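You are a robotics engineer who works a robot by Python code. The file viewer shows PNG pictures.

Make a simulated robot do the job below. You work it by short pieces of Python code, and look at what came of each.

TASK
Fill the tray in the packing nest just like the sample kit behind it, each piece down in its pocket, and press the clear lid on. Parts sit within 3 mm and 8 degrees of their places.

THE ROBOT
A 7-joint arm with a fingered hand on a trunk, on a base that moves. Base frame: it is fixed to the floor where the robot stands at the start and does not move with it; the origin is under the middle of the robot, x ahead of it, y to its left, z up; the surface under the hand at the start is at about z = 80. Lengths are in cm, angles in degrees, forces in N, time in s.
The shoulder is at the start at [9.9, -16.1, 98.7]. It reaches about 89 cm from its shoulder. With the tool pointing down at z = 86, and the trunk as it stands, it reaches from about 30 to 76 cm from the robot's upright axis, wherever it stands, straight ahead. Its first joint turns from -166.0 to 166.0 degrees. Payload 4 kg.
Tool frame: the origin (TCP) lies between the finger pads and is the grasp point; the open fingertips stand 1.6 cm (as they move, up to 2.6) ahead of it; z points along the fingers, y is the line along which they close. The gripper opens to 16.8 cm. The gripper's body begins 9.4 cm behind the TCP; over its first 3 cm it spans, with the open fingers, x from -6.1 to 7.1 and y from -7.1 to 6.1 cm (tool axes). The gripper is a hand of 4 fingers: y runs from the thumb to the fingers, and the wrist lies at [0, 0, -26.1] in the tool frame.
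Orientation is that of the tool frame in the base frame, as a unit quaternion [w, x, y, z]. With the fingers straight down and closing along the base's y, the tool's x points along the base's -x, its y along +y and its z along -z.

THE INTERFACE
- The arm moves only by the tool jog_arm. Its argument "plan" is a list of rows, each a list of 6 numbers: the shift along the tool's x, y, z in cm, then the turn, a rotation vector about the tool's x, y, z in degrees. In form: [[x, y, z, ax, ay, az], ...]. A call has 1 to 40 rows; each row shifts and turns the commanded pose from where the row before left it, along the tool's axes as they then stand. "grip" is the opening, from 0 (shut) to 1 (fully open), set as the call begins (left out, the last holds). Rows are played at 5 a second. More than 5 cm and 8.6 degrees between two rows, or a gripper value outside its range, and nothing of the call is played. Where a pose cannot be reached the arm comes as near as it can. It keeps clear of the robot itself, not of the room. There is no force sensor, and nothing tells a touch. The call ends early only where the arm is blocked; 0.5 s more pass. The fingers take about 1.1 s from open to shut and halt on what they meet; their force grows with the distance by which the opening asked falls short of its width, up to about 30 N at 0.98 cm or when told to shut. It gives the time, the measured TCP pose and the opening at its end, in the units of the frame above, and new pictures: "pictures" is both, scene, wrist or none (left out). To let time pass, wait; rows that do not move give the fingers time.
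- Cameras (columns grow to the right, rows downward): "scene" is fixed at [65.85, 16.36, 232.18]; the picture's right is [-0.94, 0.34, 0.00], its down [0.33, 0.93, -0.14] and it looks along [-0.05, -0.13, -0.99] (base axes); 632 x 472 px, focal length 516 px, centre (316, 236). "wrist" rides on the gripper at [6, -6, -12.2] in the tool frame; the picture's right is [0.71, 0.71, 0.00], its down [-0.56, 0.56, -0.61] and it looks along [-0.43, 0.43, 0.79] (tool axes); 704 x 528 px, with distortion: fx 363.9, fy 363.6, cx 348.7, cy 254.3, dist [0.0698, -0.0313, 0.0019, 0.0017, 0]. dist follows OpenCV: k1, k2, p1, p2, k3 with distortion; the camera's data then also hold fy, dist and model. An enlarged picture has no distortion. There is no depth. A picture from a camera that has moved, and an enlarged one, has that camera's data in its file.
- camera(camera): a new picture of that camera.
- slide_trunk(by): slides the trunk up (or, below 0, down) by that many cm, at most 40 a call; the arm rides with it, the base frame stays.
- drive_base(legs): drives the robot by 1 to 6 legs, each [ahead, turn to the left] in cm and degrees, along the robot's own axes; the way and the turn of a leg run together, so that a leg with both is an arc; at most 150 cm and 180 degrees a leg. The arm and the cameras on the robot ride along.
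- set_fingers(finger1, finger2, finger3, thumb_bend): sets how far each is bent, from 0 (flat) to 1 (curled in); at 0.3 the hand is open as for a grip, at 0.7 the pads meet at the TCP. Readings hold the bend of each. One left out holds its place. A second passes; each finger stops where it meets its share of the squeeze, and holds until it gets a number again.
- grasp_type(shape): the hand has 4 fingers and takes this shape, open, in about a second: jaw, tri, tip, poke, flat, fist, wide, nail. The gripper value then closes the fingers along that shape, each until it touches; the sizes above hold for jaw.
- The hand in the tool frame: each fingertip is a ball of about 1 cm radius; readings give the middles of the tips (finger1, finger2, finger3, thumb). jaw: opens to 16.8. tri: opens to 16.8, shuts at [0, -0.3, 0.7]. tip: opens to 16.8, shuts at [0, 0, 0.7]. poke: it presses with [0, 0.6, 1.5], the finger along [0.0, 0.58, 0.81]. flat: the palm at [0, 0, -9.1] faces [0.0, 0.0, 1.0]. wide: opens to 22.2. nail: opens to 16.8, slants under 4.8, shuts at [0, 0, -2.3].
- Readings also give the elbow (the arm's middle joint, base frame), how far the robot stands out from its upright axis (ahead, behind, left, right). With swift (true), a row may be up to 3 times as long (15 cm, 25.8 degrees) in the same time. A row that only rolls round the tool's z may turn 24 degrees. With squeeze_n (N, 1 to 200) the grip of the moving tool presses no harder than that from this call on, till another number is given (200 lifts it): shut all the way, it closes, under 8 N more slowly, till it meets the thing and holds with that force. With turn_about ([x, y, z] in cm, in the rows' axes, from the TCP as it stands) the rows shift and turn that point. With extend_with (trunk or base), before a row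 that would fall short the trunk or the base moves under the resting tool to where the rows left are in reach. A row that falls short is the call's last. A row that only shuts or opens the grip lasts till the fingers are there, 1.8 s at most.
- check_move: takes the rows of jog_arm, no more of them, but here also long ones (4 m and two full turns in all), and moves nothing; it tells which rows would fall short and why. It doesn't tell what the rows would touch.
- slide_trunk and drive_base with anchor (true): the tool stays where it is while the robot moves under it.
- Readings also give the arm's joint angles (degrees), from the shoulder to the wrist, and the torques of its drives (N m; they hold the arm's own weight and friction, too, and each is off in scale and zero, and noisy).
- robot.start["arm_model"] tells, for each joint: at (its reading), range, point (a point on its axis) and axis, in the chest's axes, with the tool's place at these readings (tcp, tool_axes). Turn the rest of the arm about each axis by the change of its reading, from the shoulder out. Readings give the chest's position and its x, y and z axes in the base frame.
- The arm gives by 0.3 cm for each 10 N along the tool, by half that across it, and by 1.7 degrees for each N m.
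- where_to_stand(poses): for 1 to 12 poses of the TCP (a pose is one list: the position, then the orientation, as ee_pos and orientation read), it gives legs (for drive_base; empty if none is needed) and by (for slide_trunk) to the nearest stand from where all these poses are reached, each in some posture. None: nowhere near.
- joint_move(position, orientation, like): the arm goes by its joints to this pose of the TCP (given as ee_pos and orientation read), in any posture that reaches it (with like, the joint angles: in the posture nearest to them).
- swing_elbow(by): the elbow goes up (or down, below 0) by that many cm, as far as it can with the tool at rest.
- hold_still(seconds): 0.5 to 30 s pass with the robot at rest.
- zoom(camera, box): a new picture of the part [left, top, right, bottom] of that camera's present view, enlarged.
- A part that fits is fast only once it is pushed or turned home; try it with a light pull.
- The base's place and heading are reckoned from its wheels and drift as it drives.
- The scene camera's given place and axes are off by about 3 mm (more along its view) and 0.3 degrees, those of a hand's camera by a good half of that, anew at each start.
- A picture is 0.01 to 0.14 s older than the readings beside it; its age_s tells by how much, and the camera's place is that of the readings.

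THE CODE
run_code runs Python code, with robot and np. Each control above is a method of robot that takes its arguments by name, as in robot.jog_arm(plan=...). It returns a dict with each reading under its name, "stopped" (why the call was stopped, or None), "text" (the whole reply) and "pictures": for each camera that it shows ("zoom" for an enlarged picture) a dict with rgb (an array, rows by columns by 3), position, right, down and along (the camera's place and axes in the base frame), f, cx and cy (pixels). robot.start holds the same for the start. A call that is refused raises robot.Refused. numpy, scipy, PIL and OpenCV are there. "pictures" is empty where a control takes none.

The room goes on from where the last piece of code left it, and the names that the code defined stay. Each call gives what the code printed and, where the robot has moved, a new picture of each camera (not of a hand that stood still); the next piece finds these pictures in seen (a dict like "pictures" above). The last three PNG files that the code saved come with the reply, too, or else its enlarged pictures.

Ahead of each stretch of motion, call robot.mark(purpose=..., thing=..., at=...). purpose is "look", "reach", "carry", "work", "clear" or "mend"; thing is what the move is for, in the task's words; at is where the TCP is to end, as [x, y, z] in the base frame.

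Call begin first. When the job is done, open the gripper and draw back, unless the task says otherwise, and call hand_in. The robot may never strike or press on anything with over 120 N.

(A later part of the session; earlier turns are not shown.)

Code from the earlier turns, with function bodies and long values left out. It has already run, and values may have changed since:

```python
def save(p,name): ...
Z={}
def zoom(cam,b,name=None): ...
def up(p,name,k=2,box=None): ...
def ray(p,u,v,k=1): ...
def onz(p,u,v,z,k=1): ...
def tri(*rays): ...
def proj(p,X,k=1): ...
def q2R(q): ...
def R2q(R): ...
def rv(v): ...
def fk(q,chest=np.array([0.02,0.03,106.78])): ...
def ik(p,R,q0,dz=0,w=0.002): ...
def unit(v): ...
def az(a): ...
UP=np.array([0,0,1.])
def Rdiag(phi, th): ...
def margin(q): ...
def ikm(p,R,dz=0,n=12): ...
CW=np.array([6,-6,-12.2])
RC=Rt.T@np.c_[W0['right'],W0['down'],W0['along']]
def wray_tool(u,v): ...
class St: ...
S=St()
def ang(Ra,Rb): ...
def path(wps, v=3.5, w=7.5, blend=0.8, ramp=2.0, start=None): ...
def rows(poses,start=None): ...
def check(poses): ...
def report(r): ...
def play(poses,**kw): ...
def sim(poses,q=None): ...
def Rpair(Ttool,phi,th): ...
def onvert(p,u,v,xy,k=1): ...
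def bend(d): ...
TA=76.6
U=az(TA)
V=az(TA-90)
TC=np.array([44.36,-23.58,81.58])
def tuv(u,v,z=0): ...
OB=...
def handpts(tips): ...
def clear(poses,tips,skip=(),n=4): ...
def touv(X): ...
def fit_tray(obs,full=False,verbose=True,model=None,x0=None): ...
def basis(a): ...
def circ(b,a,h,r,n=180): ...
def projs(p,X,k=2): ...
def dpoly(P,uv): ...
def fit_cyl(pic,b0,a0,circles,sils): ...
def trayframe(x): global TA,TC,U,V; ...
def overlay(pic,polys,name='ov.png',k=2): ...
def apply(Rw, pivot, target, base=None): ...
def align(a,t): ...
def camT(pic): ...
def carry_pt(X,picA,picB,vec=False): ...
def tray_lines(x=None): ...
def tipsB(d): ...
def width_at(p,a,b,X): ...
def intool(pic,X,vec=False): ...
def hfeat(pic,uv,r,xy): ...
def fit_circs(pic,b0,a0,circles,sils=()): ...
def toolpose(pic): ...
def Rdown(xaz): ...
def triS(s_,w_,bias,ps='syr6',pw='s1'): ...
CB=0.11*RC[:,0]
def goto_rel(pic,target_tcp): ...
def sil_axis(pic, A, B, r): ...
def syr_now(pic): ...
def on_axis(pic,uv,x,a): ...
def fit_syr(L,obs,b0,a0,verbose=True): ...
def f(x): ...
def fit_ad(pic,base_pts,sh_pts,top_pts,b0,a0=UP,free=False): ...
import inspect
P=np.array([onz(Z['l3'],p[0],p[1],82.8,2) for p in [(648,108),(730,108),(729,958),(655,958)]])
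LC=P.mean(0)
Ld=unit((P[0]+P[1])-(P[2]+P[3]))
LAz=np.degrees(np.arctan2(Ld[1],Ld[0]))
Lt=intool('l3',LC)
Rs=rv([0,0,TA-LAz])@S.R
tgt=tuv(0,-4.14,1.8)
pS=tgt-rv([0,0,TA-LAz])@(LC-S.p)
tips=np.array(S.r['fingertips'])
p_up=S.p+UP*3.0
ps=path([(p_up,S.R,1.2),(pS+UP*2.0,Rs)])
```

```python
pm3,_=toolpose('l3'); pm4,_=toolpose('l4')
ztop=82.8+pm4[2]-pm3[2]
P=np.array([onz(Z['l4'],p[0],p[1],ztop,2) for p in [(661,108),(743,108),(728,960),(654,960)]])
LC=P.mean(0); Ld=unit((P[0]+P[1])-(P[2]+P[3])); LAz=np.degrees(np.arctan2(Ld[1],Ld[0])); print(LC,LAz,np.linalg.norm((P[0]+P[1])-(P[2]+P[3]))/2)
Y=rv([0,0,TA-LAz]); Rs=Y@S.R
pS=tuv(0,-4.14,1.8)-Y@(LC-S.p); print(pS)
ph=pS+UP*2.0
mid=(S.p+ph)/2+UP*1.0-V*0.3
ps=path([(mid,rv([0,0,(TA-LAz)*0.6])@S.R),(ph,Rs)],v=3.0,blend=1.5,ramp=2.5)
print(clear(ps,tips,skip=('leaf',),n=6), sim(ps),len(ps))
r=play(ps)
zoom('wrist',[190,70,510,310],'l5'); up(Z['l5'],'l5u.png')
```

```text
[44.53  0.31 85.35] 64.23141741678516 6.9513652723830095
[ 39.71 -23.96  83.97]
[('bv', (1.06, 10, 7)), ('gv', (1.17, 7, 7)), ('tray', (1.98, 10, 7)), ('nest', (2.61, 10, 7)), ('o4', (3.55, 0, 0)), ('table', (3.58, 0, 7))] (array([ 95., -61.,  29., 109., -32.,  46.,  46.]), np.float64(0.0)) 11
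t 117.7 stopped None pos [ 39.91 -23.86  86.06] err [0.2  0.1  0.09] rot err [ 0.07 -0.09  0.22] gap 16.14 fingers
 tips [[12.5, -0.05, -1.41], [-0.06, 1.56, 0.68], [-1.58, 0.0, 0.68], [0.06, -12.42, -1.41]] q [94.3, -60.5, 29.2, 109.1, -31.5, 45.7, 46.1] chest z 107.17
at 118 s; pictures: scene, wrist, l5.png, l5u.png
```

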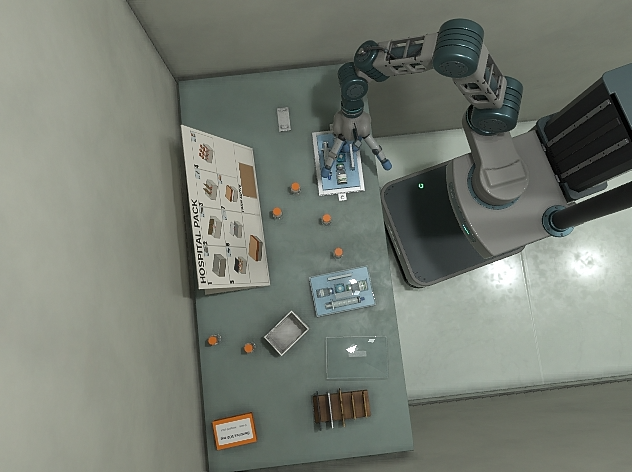

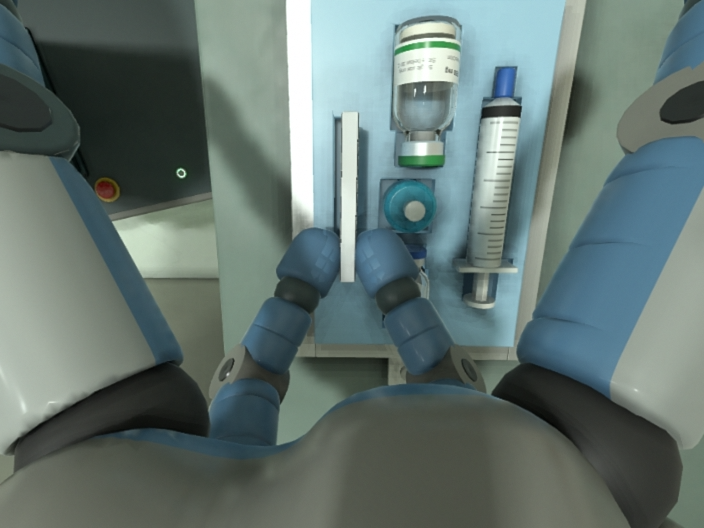

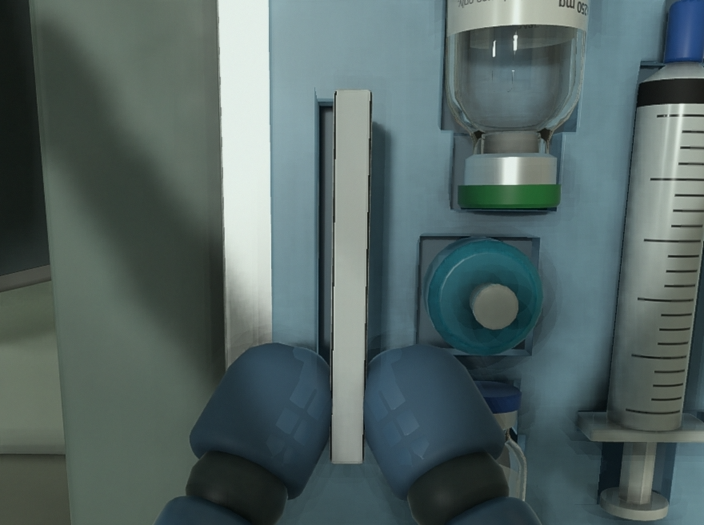

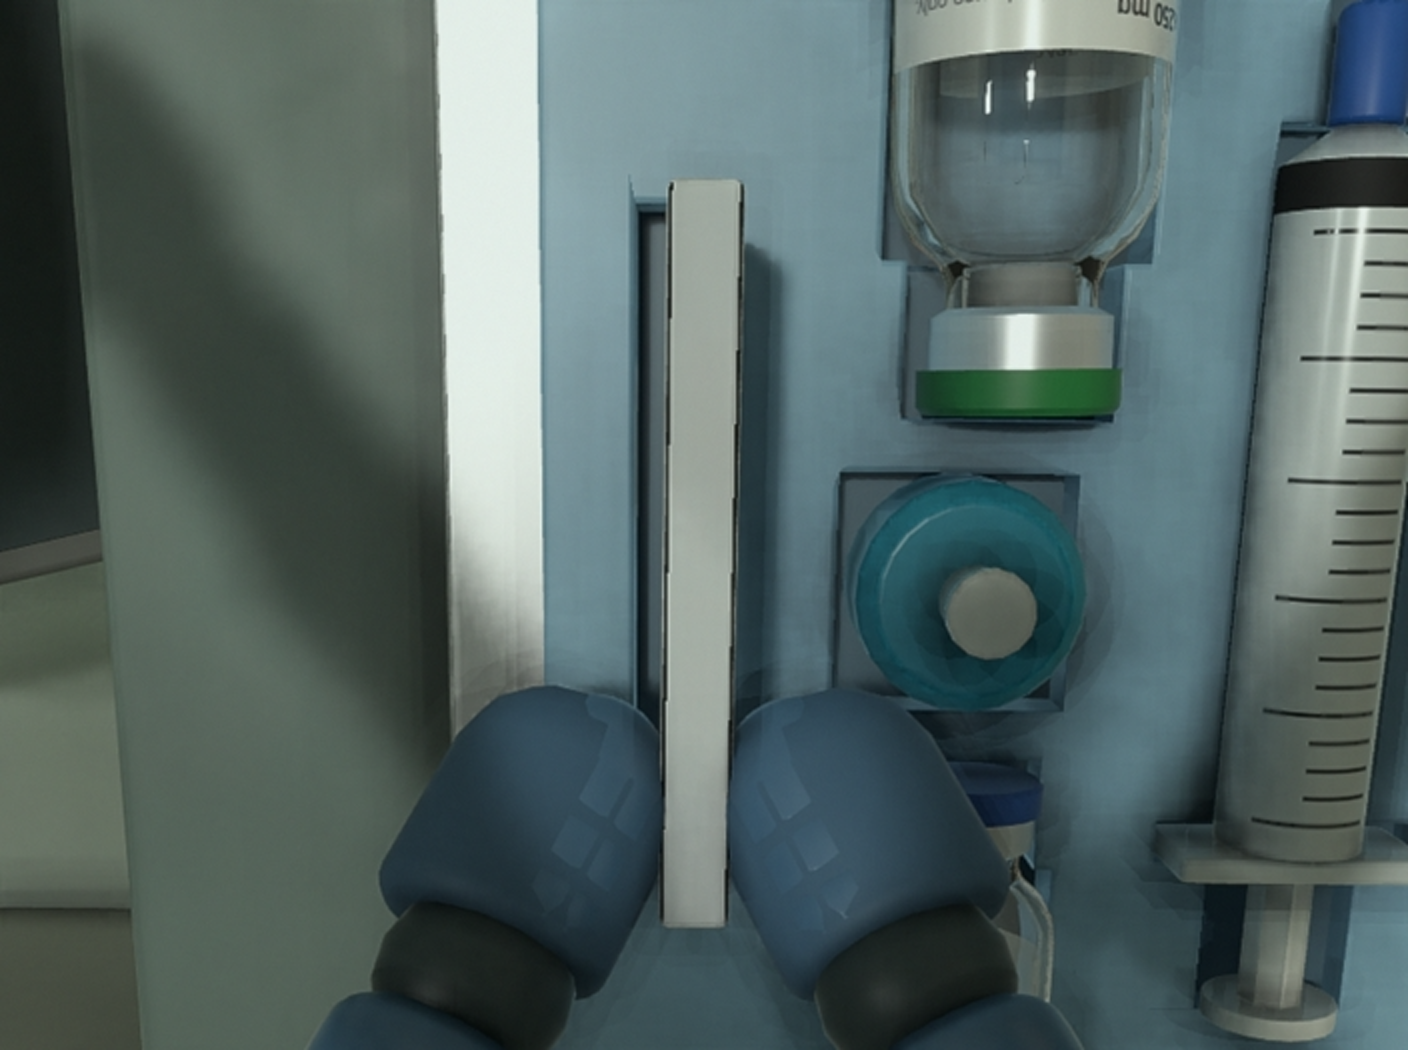

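```python
zoom('wrist',[290,0,580,218],'l5b'); up(Z['l5b'],'l5bu.png')
zoom('wrist',[290,160,560,362],'l5c'); up(Z['l5c'],'l5cu.png')
zoom('wrist',[310,90,430,180],'l5d'); up(Z['l5d'],'l5du.png')
```

```text
at 118 s; pictures: l5cu.png, l5d.png, l5du.png
```

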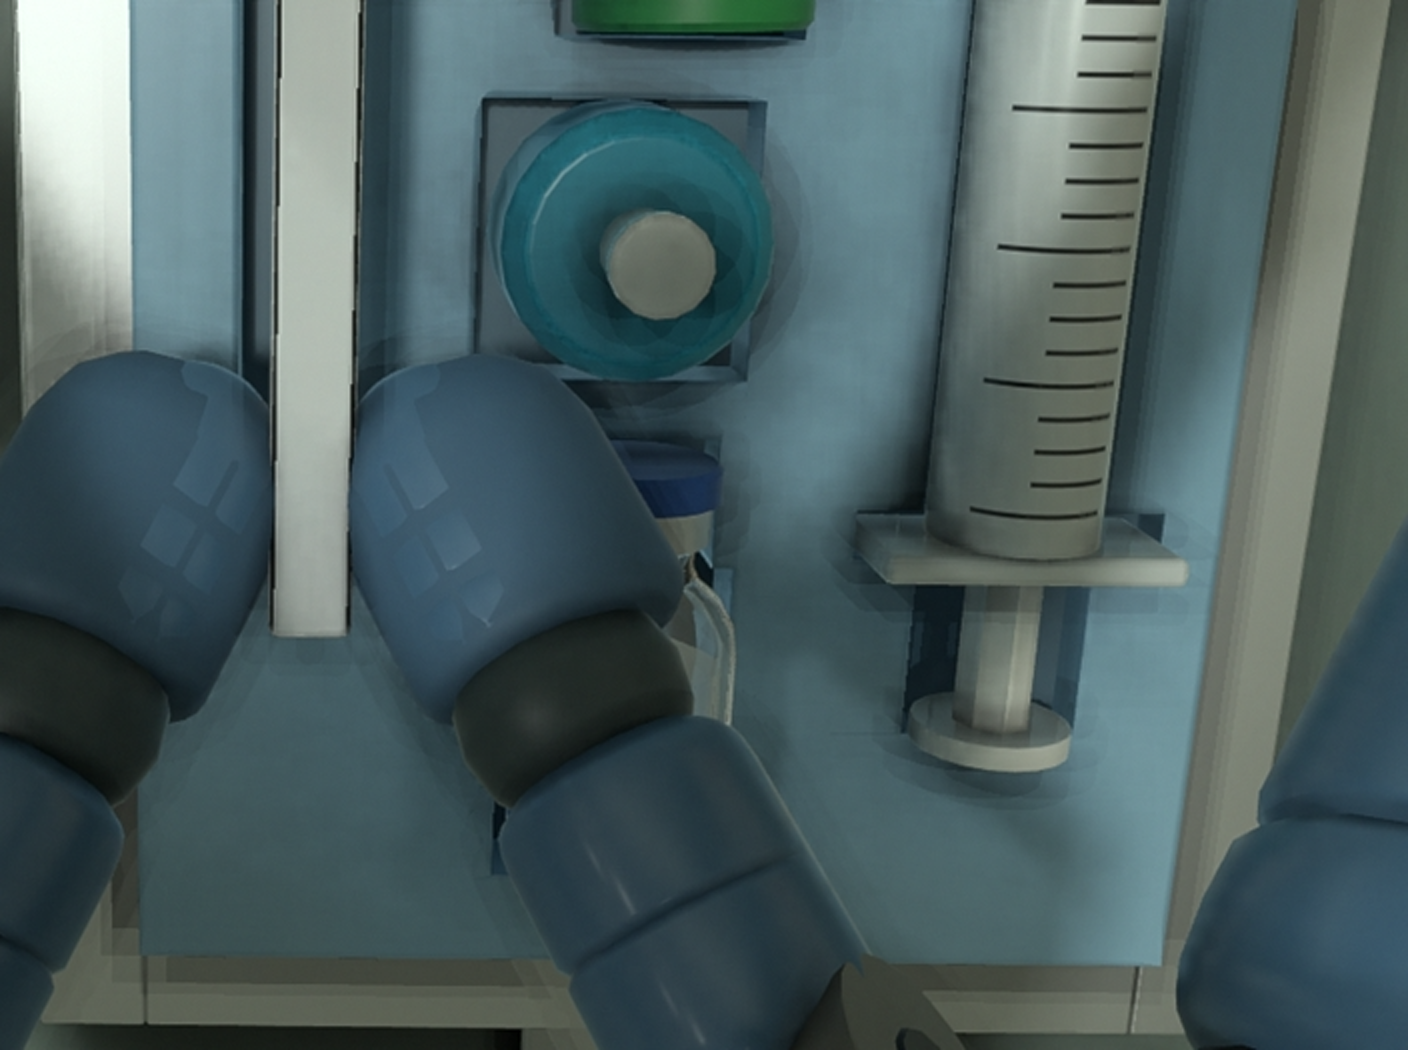

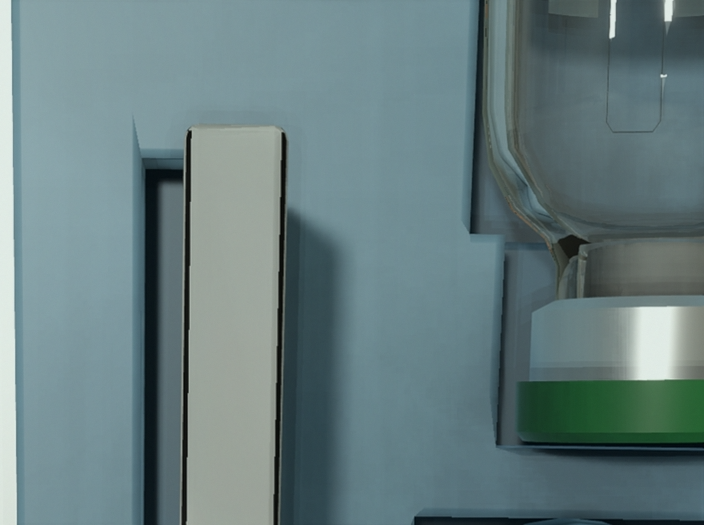

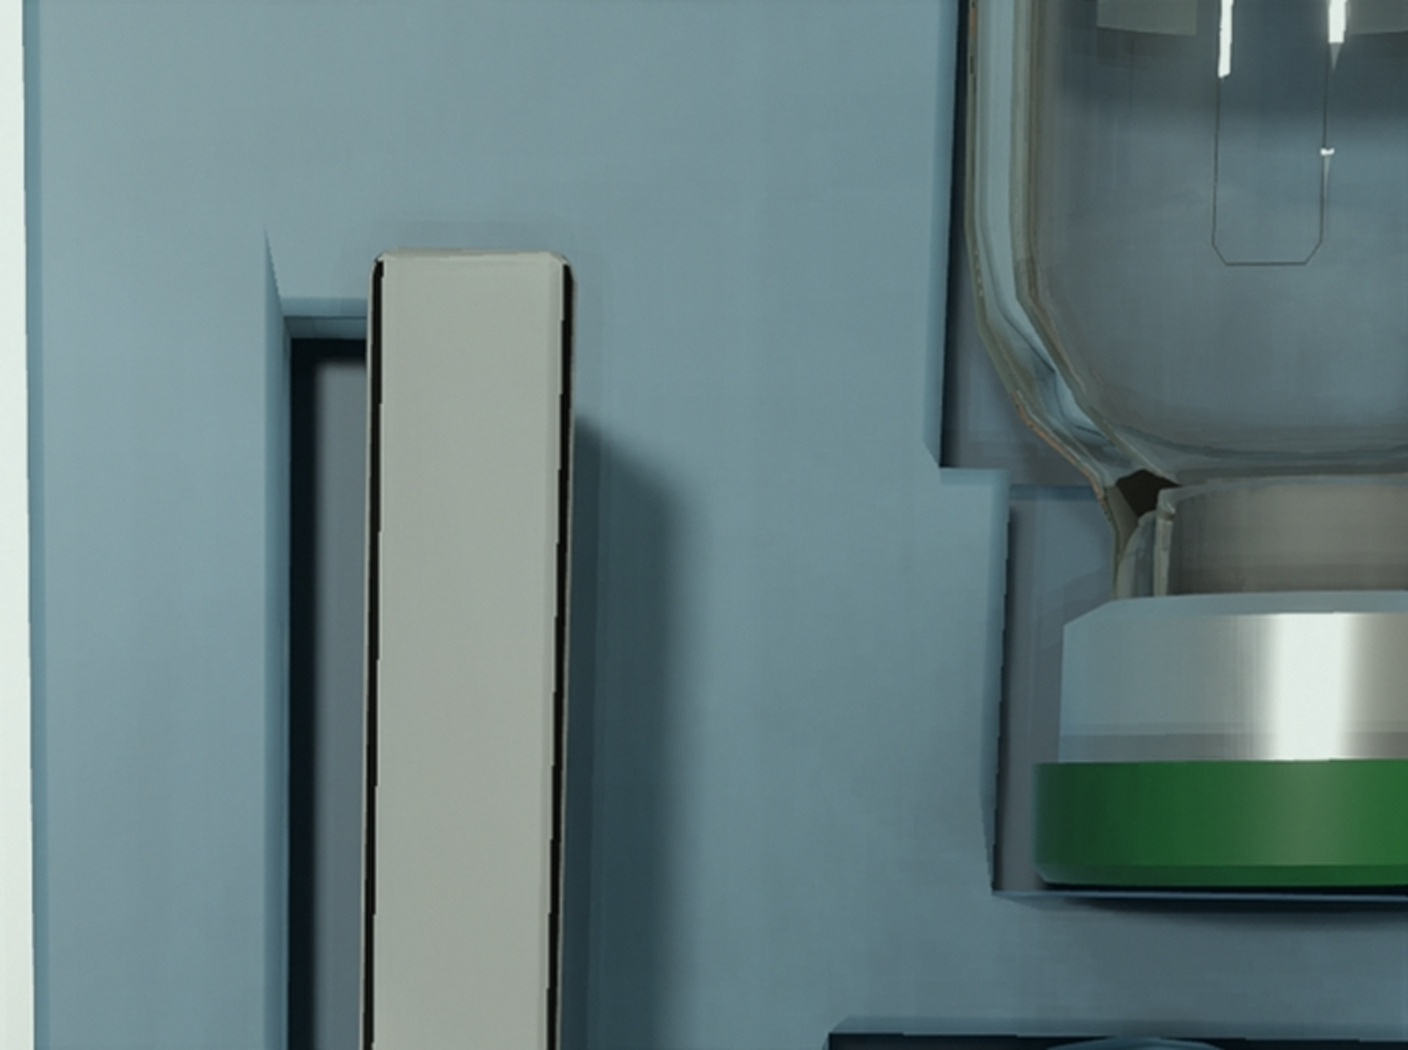

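```python
obs=[('l5c',{'trt':(141,955),'tlt':(1161,965),'a3':(482,98),'a4':(767,102),'a1':(747,381),'fl4':(856,513),'fl2':(1164,514),'br':(491,874)}),
     ('l5d',{'l3':(285,317),'g_sr':(940,467),'g_nr':(993,891),'a3':(829,1035)})]
x,res=fit_tray(obs); print(res.round(1))
xf,res=fit_tray(obs,full=True)
TC0,TA0=TC.copy(),TA
trayframe(x)
pm5,_=toolpose('l5'); ztop=82.8+pm5[2]-pm3[2]; print('ztop',ztop, carry_pt(LC,'l4','l5'), touv(carry_pt(LC,'l4','l5')))
P=np.array([onz(Z['l5d'],*p,ztop,2) for p in [(372,252),(573,254)]]+[onz(Z['l5c'],*p,ztop,2) for p in [(347,637),(273,637)]])
print(np.array([touv(p) for p in P]).round(2))
print('slot edge', [touv(onz(Z['l5d'],*p,TC[2],2)).round(2) for p in [(285,317),(289,1000),(266,300),(266,1000),(330,297),(330,338)]], touv(onz(Z['l5c'],243,350,TC[2],2)))
print('cam',touv(np.array(Z['l5']['position'])))
# leaflet corners of the bottom, carried rigidly
P4=np.array([onz(Z['l4'],p[0],p[1],LC[2],2) for p in [(661,108),(743,108),(728,960),(654,960)]])
print(np.array([touv(carry_pt(p-UP*2.75,'l4','l5')) for p in P4]).round(2))
print(np.array([touv(carry_pt(p,'l4','l5')) for p in P4]).round(2))
overlay('l5',tray_lines())
```

```text
fit [ 43.87 -23.59  81.73  76.42] rms 2.9 max 6.7
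[-0.6 -4.9  1.5 -0.7  0.9  1.8  1.3  2.3  0.2  2.2  0.2 -3.2  0.4  0.4  0.9 -2.3 -0.4 -5.3 -6.7 -1.9  3.9  6.3  1.4  2.7]
fit [ 43.88 -23.59  81.66  76.37  -0.75   0.54] rms 2.56 max 7.5
ztop 85.50751665200002 [ 40.14 -22.74  85.51] [-0.05 -3.83  3.78]
[[ 3.43 -4.15  3.78]
 [ 3.44 -3.48  3.78]
 [-3.52 -3.51  3.78]
 [-3.53 -4.13  3.78]]
slot edge [array([ 3.59, -4.58,  0.  ]), array([ 0.82, -4.55,  0.  ]), array([ 3.66, -4.66,  0.  ]), array([ 0.82, -4.64,  0.  ]), array([ 3.67, -4.39,  0.  ]), array([ 3.51, -4.39,  0.  ])] [-1.81 -4.53  0.  ]
cam [ 1.78 -3.85 18.86]
[[ 3.43 -4.17  1.04]
 [ 3.44 -3.54  1.04]
 [-3.51 -3.52  1.03]
 [-3.52 -4.16  1.03]]
[[ 3.42 -4.15  3.79]
 [ 3.43 -3.52  3.79]
 [-3.52 -3.5   3.78]
 [-3.53 -4.14  3.78]]
at 118 s; pictures: ov.png
```

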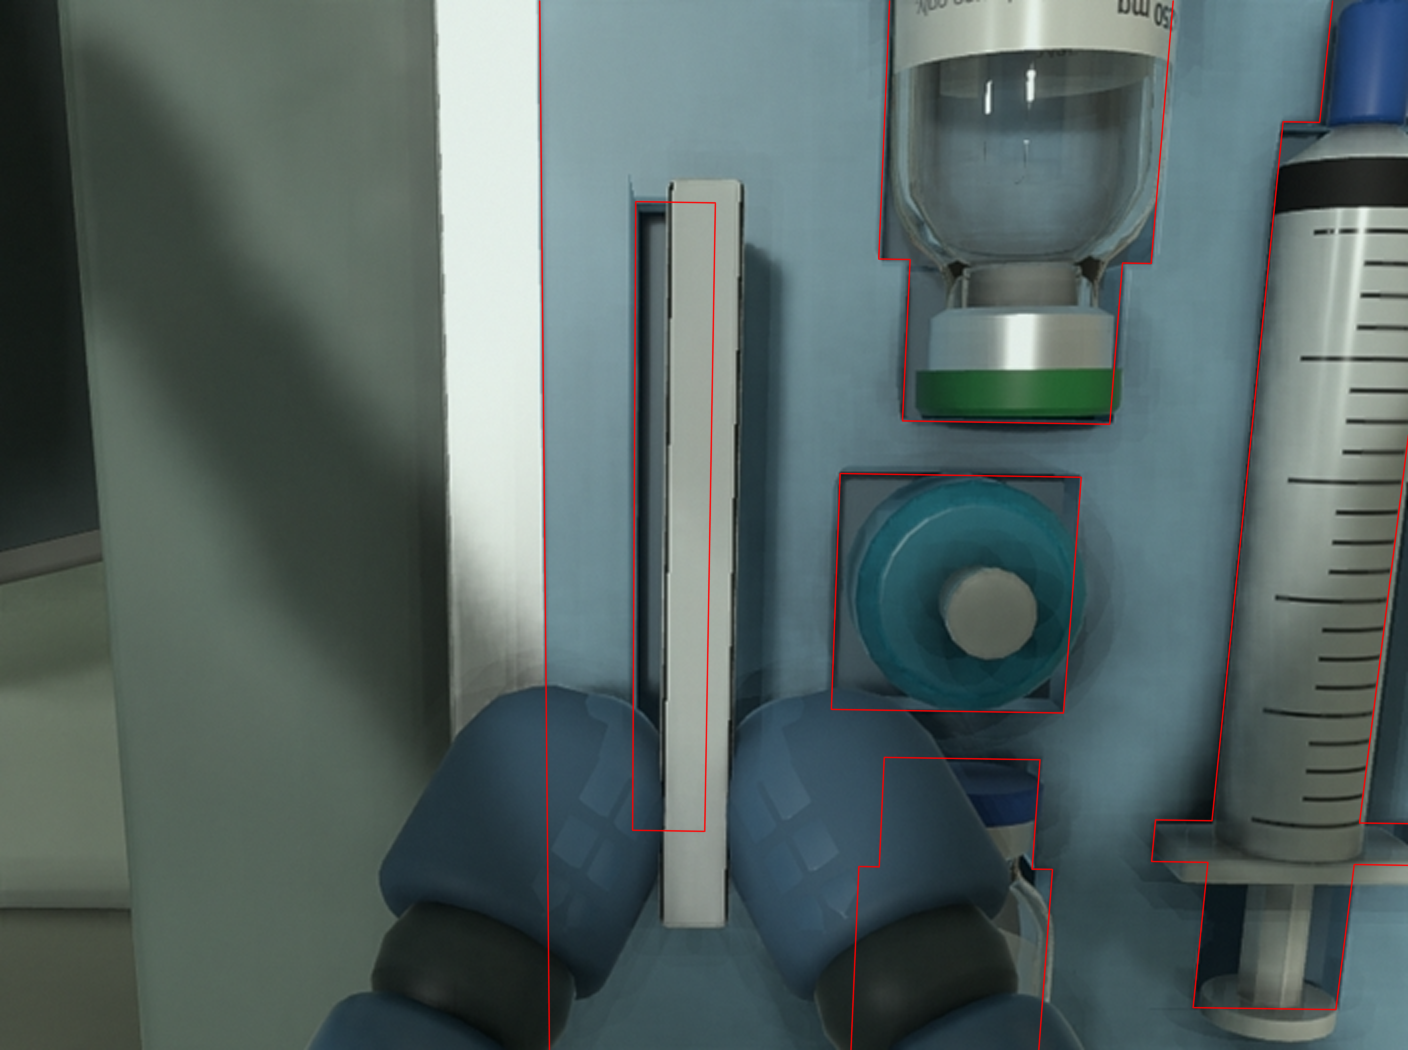

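```python
p1=S.p+U*0.04-V*0.30-UP*0.75
r=play(path([(S.p+U*0.03-V*0.27-UP*0.35,S.R),(p1,S.R)],v=0.4))
zoom('wrist',[290,160,560,362],'l6c'); up(Z['l6c'],'l6cu.png')
zoom('wrist',[310,90,430,180],'l6d'); up(Z['l6d'],'l6du.png')
import os
for f in ('l6c.png','l6d.png'): os.remove(f)
```

```text
t 119.0 stopped None pos [ 39.43 -23.66  85.38] err [0.   0.19 0.16] rot err [-0.07  0.04 -0.01] gap 16.14 fingers
 tips [[12.5, -0.05, -1.41], [-0.06, 1.56, 0.68], [-1.58, 0.0, 0.68], [0.06, -12.42, -1.41]] q [94.8, -61.3, 29.5, 110.5, -30.5, 44.2, 45.0] chest z 107.17
at 119 s; pictures: scene, wrist, l6cu.png, l6du.png
```

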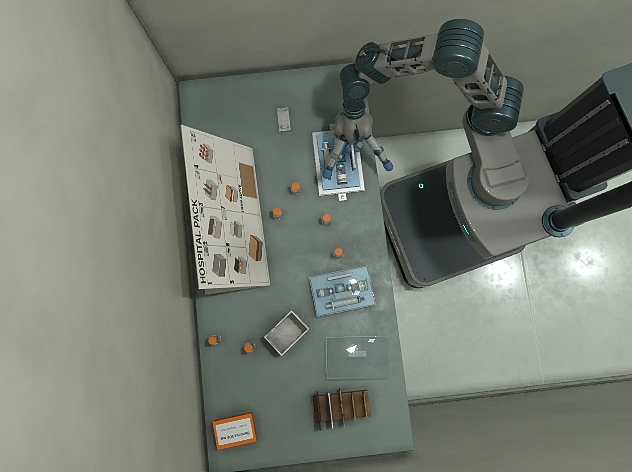

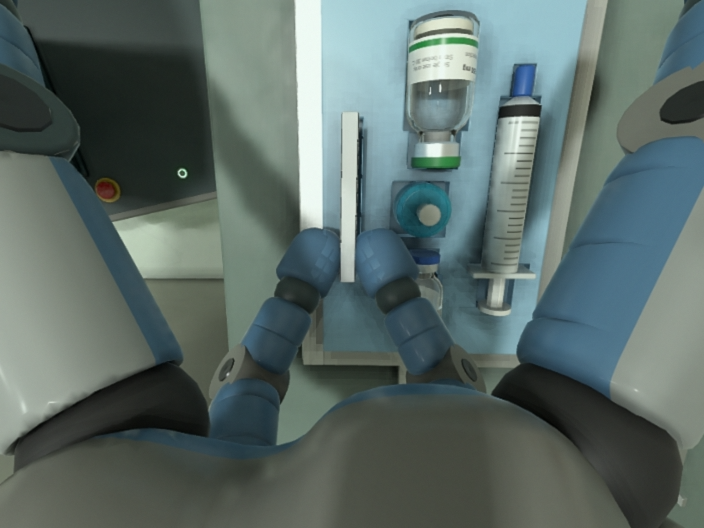

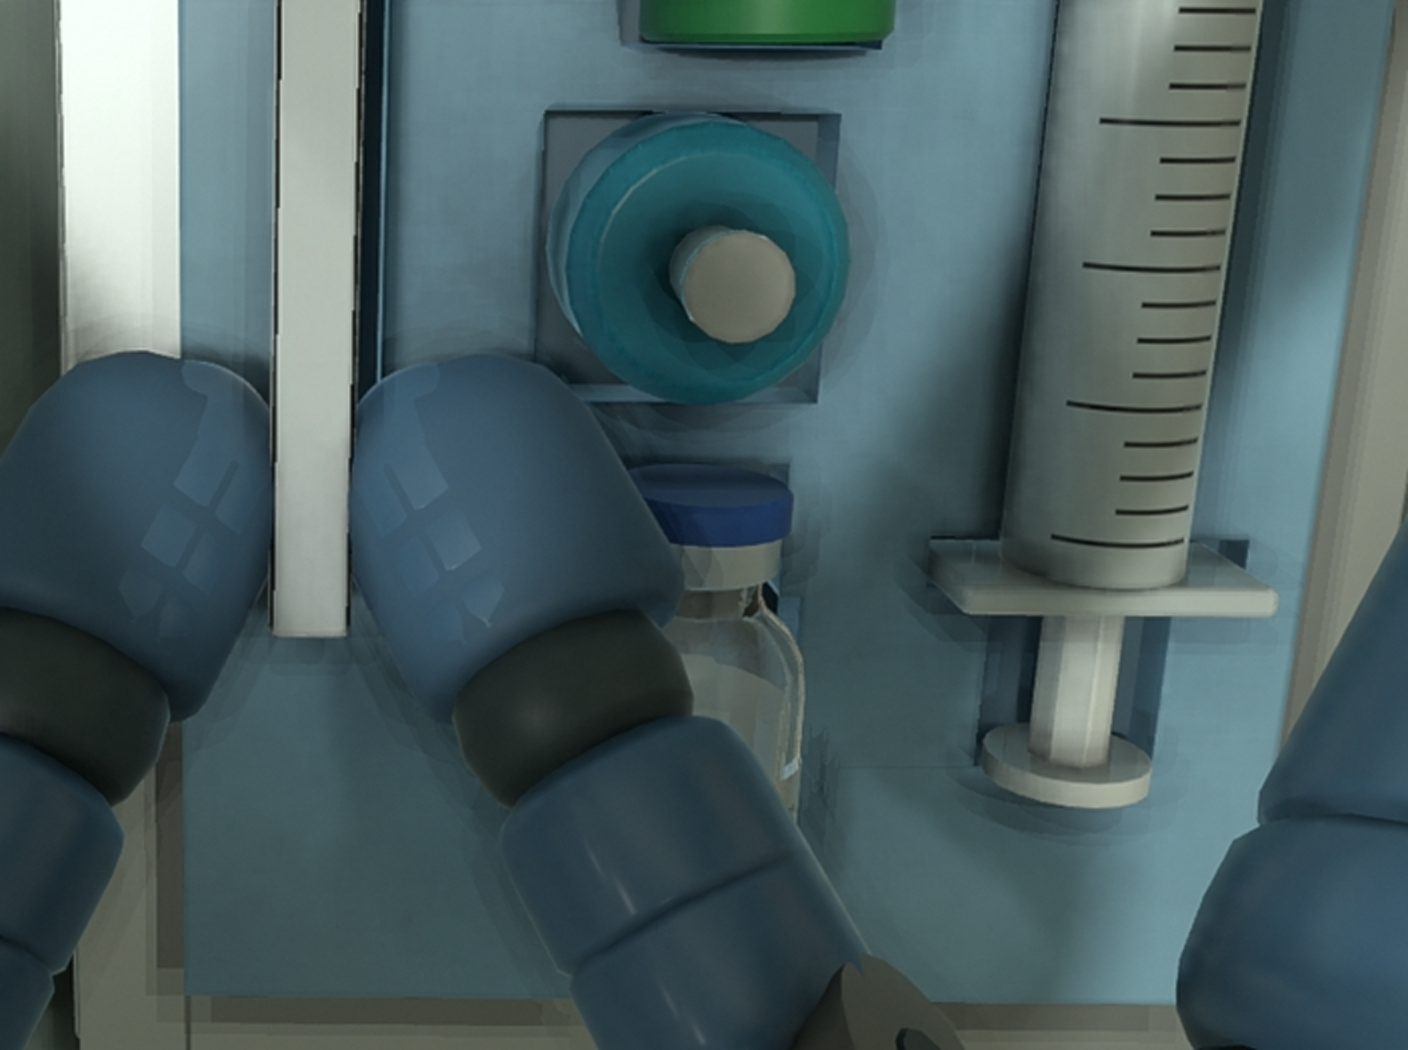

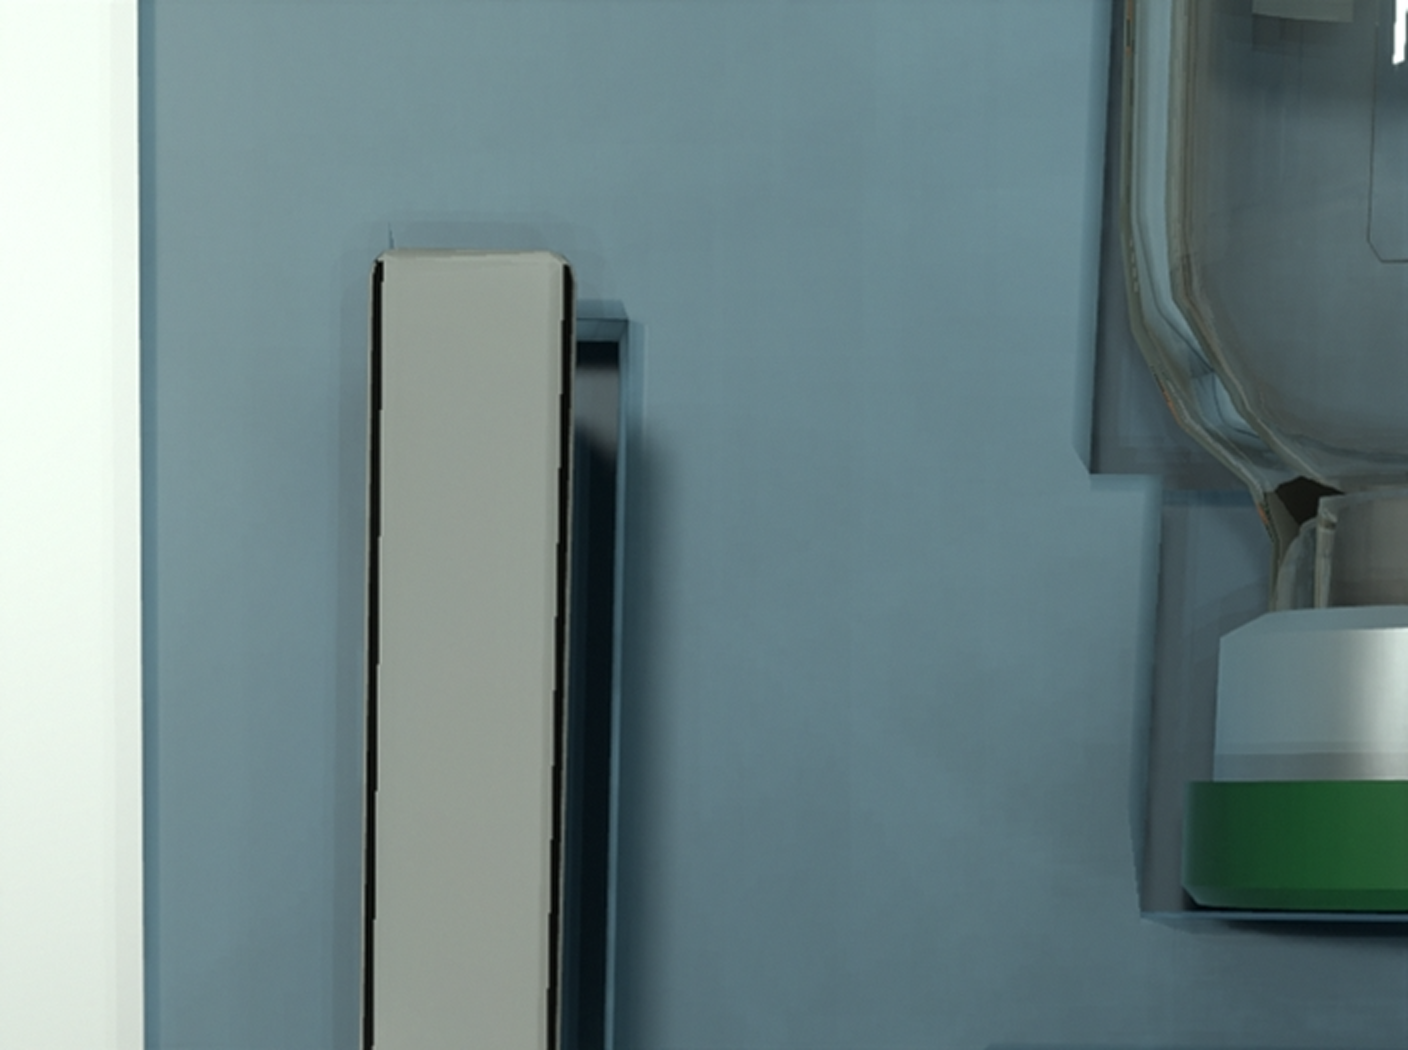

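```python
obs=[('l6c',{'trt':(186,994),'a3':(546,111),'a4':(841,114),'a1':(818,403),'fl4':(930,537),'fl2':(1249,540)}),
     ('l6d',{'l4':(628,319),'g_sr':(1090,473),'g_nr':(1142,913)})]
x,res=fit_tray(obs); print(res.round(1))
trayframe(x)
print(np.array([touv(carry_pt(p-UP*2.75,'l4','l6c')) for p in P4]).round(2))
print('slot edge', [touv(onz(Z['l6d'],*p,TC[2],2)).round(2) for p in [(628,319),(618,1000),(389,230)]], touv(onz(Z['l6c'],382,350,TC[2],2)))
print('tips',[touv(np.array(S.r['ee_pos'])+q2R(S.r['orientation'])@t).round(2) for t in tips[1:3]])
```

```text
fit [ 43.88 -23.37  81.7   76.51] rms 2.93 max 7.2
[ 0.5 -3.4 -0.2  1.   1.2  1.9  0.2  1.8  0.2 -1.7  0.7 -0.8  2.1 -3.2 -7.2 -2.5  4.2  6.3]
[[ 3.5  -4.7   0.31]
 [ 3.51 -4.06  0.3 ]
 [-3.45 -4.06  0.29]
 [-3.45 -4.7   0.3 ]]
slot edge [array([ 3.6 , -3.71,  0.  ]), array([ 0.95, -3.69,  0.  ]), array([ 3.92, -4.66,  0.  ])] [-1.58 -3.7   0.  ]
tips [array([-2.04, -3.09,  2.48]), array([-2.09, -5.37,  2.62])]
at 119 s; pictures: none, as the robot has not moved
```

```python
p1=S.p-U*0.02+V*0.20-UP*0.10
r=play(path([(p1,S.R)],v=0.2))
zoom('wrist',[290,160,560,362],'l7c'); up(Z['l7c'],'l7cu.png')
zoom('wrist',[310,90,430,180],'l7d'); up(Z['l7d'],'l7du.png')
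for f in ('l7c.png','l7d.png'): os.remove(f)
```

```text
t 119.7 stopped None pos [ 39.64 -23.67  85.17] err [0.02 0.25 0.05] rot err [-0.07  0.04 -0.01] gap 16.14 fingers
 tips [[12.5, -0.05, -1.41], [-0.06, 1.56, 0.68], [-1.58, 0.0, 0.68], [0.06, -12.42, -1.41]] q [94.6, -61.1, 29.8, 110.3, -30.5, 44.1, 45.0] chest z 107.17
at 120 s; pictures: scene, wrist, l7cu.png, l7du.png
```

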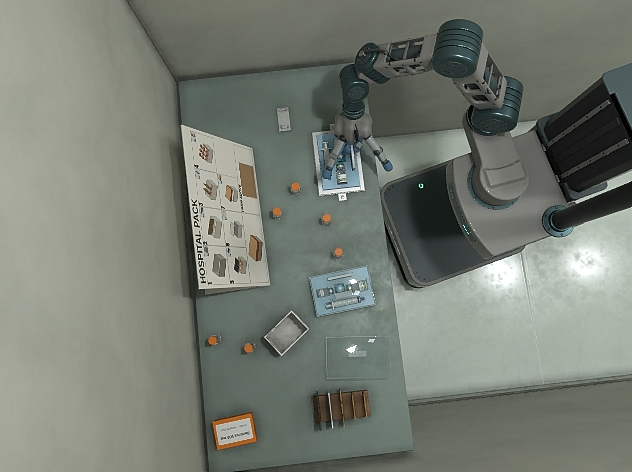

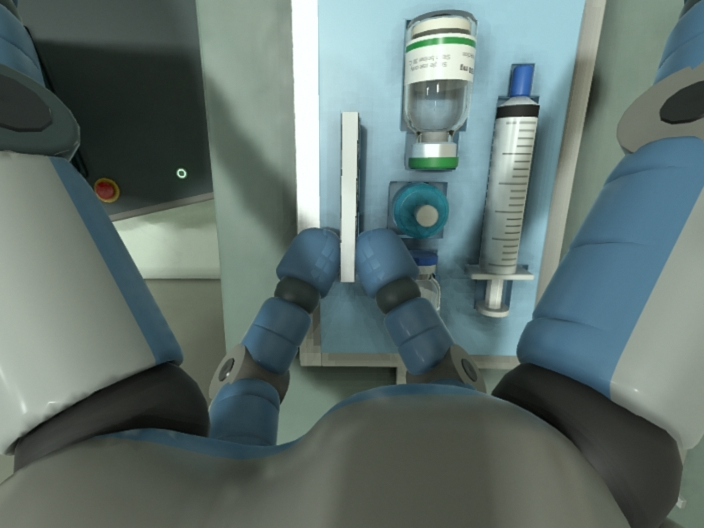

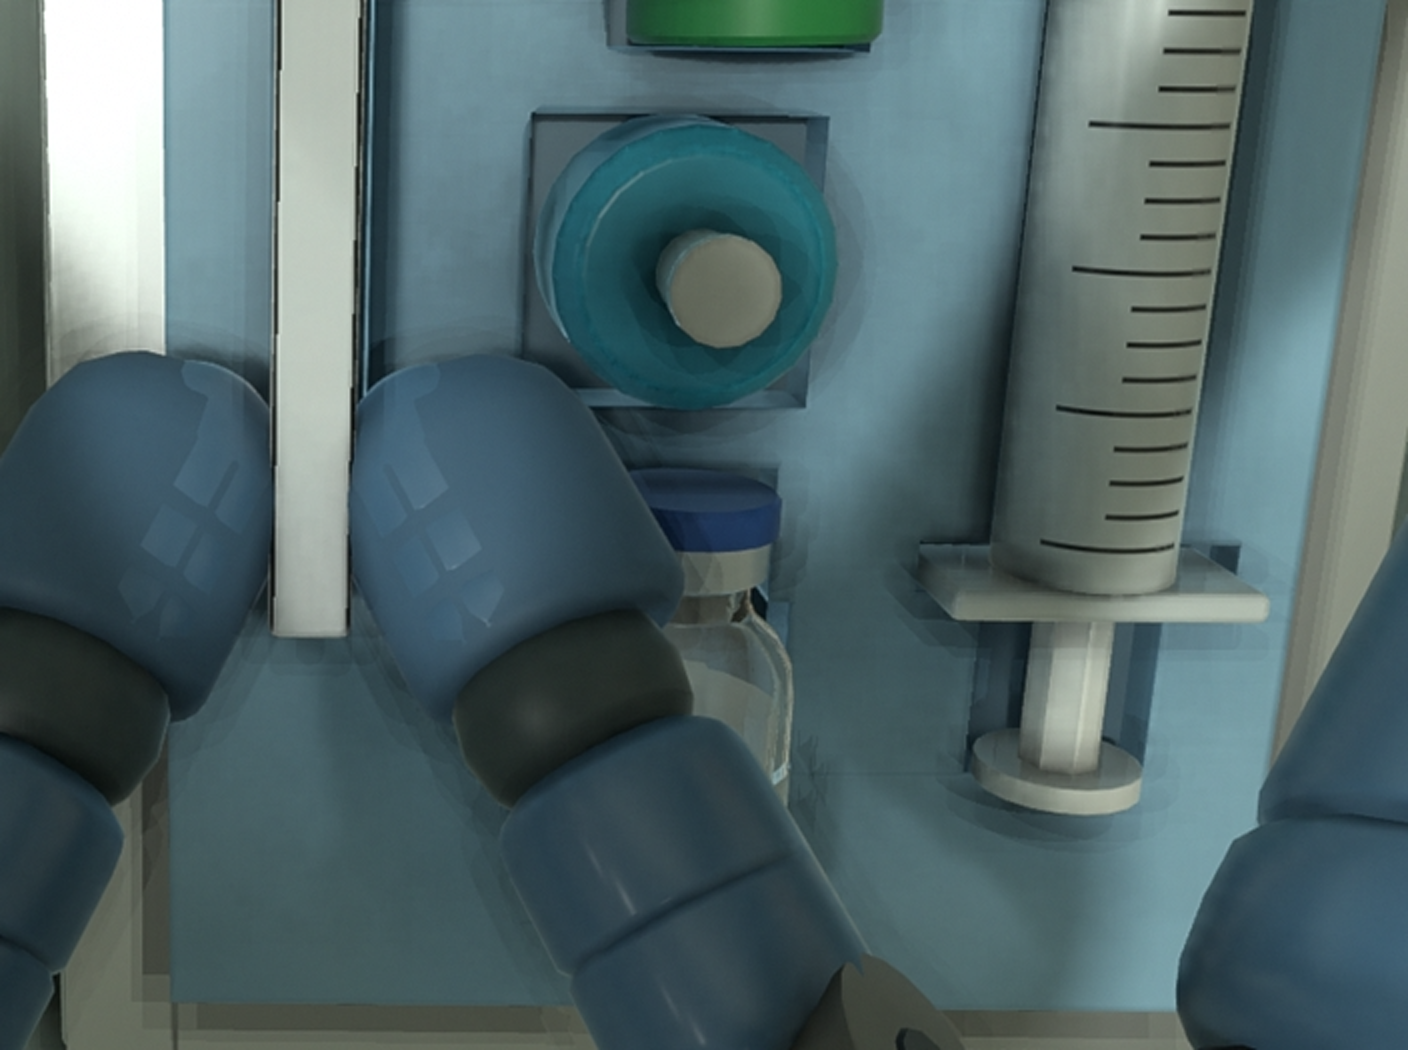

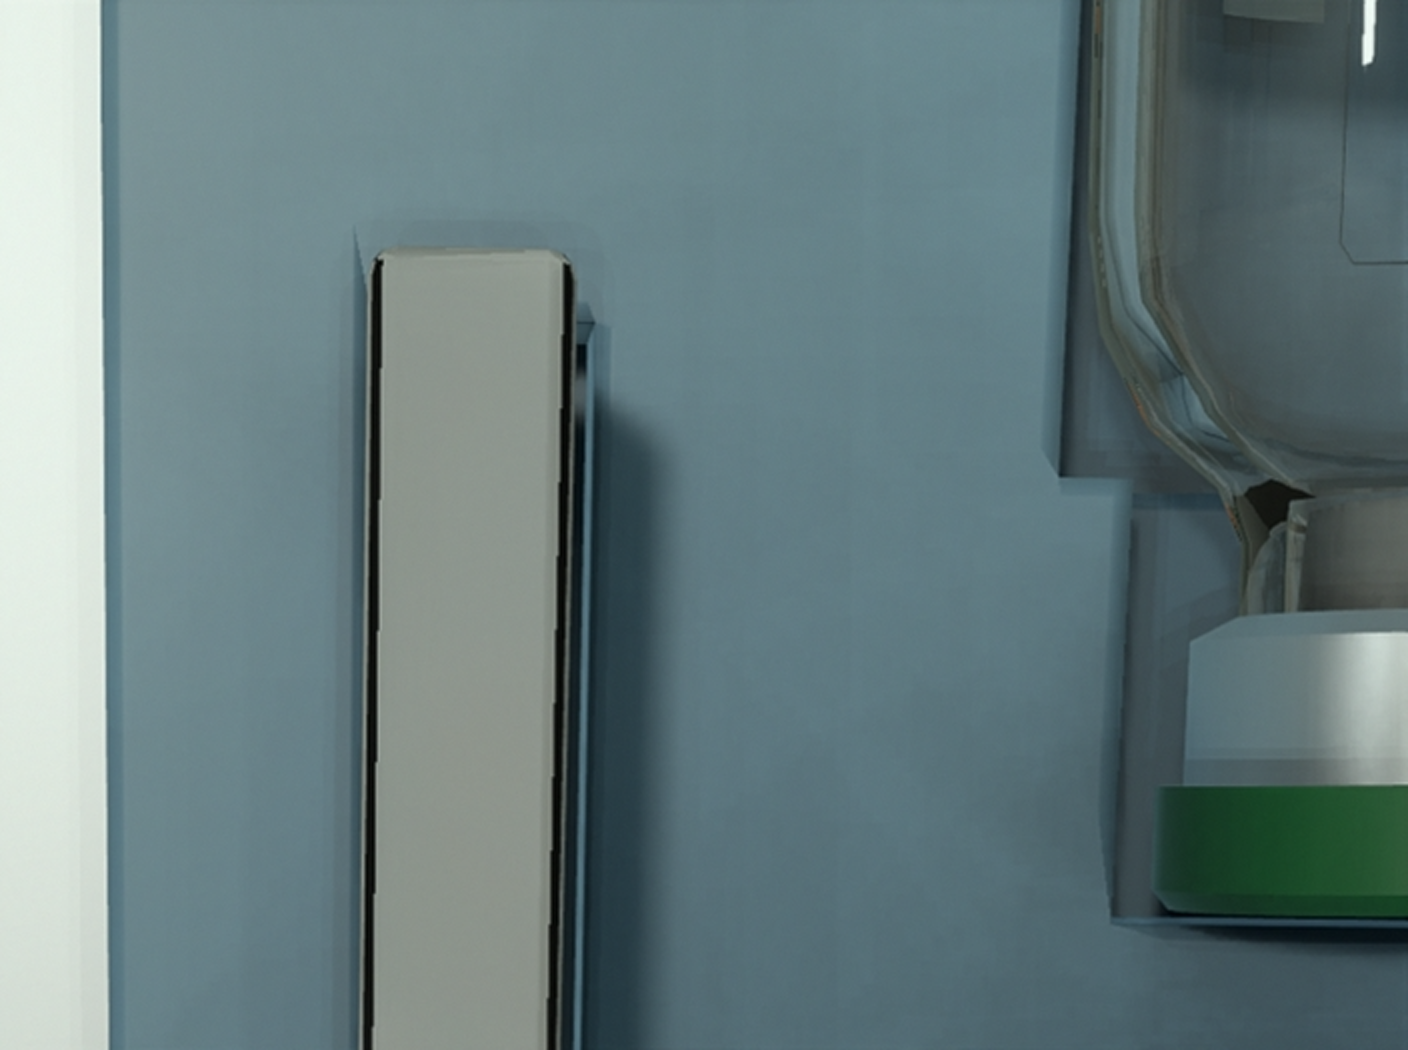

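```python
obs=[('l7c',{'trt':(171,1001),'a3':(533,113),'a4':(829,117),'a1':(806,407),'fl4':(919,542),'fl2':(1241,545)}),
     ('l7d',{'l4':(595,322),'g_sr':(1060,477),'g_nr':(1112,919)})]
x,res=fit_tray(obs); print(res.round(1))
trayframe(x)
print(np.array([touv(carry_pt(p-UP*2.75,'l4','l7c')) for p in P4]).round(2))
print('slot edge', [touv(onz(Z['l7d'],*p,TC[2],2)).round(2) for p in [(595,322),(582,1000),(355,230)]], touv(onz(Z['l7c'],368,350,TC[2],2)))
print('tips',[touv(np.array(S.r['ee_pos'])+q2R(S.r['orientation'])@t).round(2) for t in tips[1:3]])
```

```text
fit [ 43.99 -23.47  81.58  76.35] rms 3.18 max 7.6
[ 1.5 -3.9 -0.6  2.   1.5  2.1  0.6  2.4  0.4 -1.5 -0.4 -0.4  1.8 -3.7 -7.6 -2.9  4.7  6.3]
[[ 3.52 -4.56  0.2 ]
 [ 3.52 -3.93  0.19]
 [-3.43 -3.92  0.19]
 [-3.44 -4.56  0.19]]
slot edge [array([ 3.59, -3.71,  0.  ]), array([ 0.97, -3.7 ,  0.  ]), array([ 3.92, -4.66,  0.  ])] [-1.54 -3.7   0.  ]
tips [array([-1.94, -3.01,  2.39]), array([-2.  , -5.28,  2.53])]
at 120 s; pictures: none, as the robot has not moved
```

```python
p1=S.p-U*0.03+V*0.10
r=play(path([(p1-UP*0.12,S.R,0.12),(p1-UP*1.05,S.R,0.3)],blend=0.3,ramp=1.0))
zoom('wrist',[290,160,560,362],'l8c'); up(Z['l8c'],'l8cu.png')
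zoom('wrist',[310,90,430,180],'l8d'); up(Z['l8d'],'l8du.png')
for f in ('l8c.png','l8d.png'): os.remove(f)
```

```text
t 121.4 stopped None pos [ 39.8  -23.77  84.21] err [0.09 0.2  0.14] rot err [-0.07  0.04 -0.01] gap 16.14 fingers
 tips [[12.5, -0.05, -1.41], [-0.06, 1.56, 0.68], [-1.54, -0.06, 0.69], [0.06, -12.42, -1.41]] q [94.2, -60.9, 31.5, 110.3, -29.7, 42.6, 44.1] chest z 107.17
at 121 s; pictures: scene, wrist, l8cu.png, l8du.png
```

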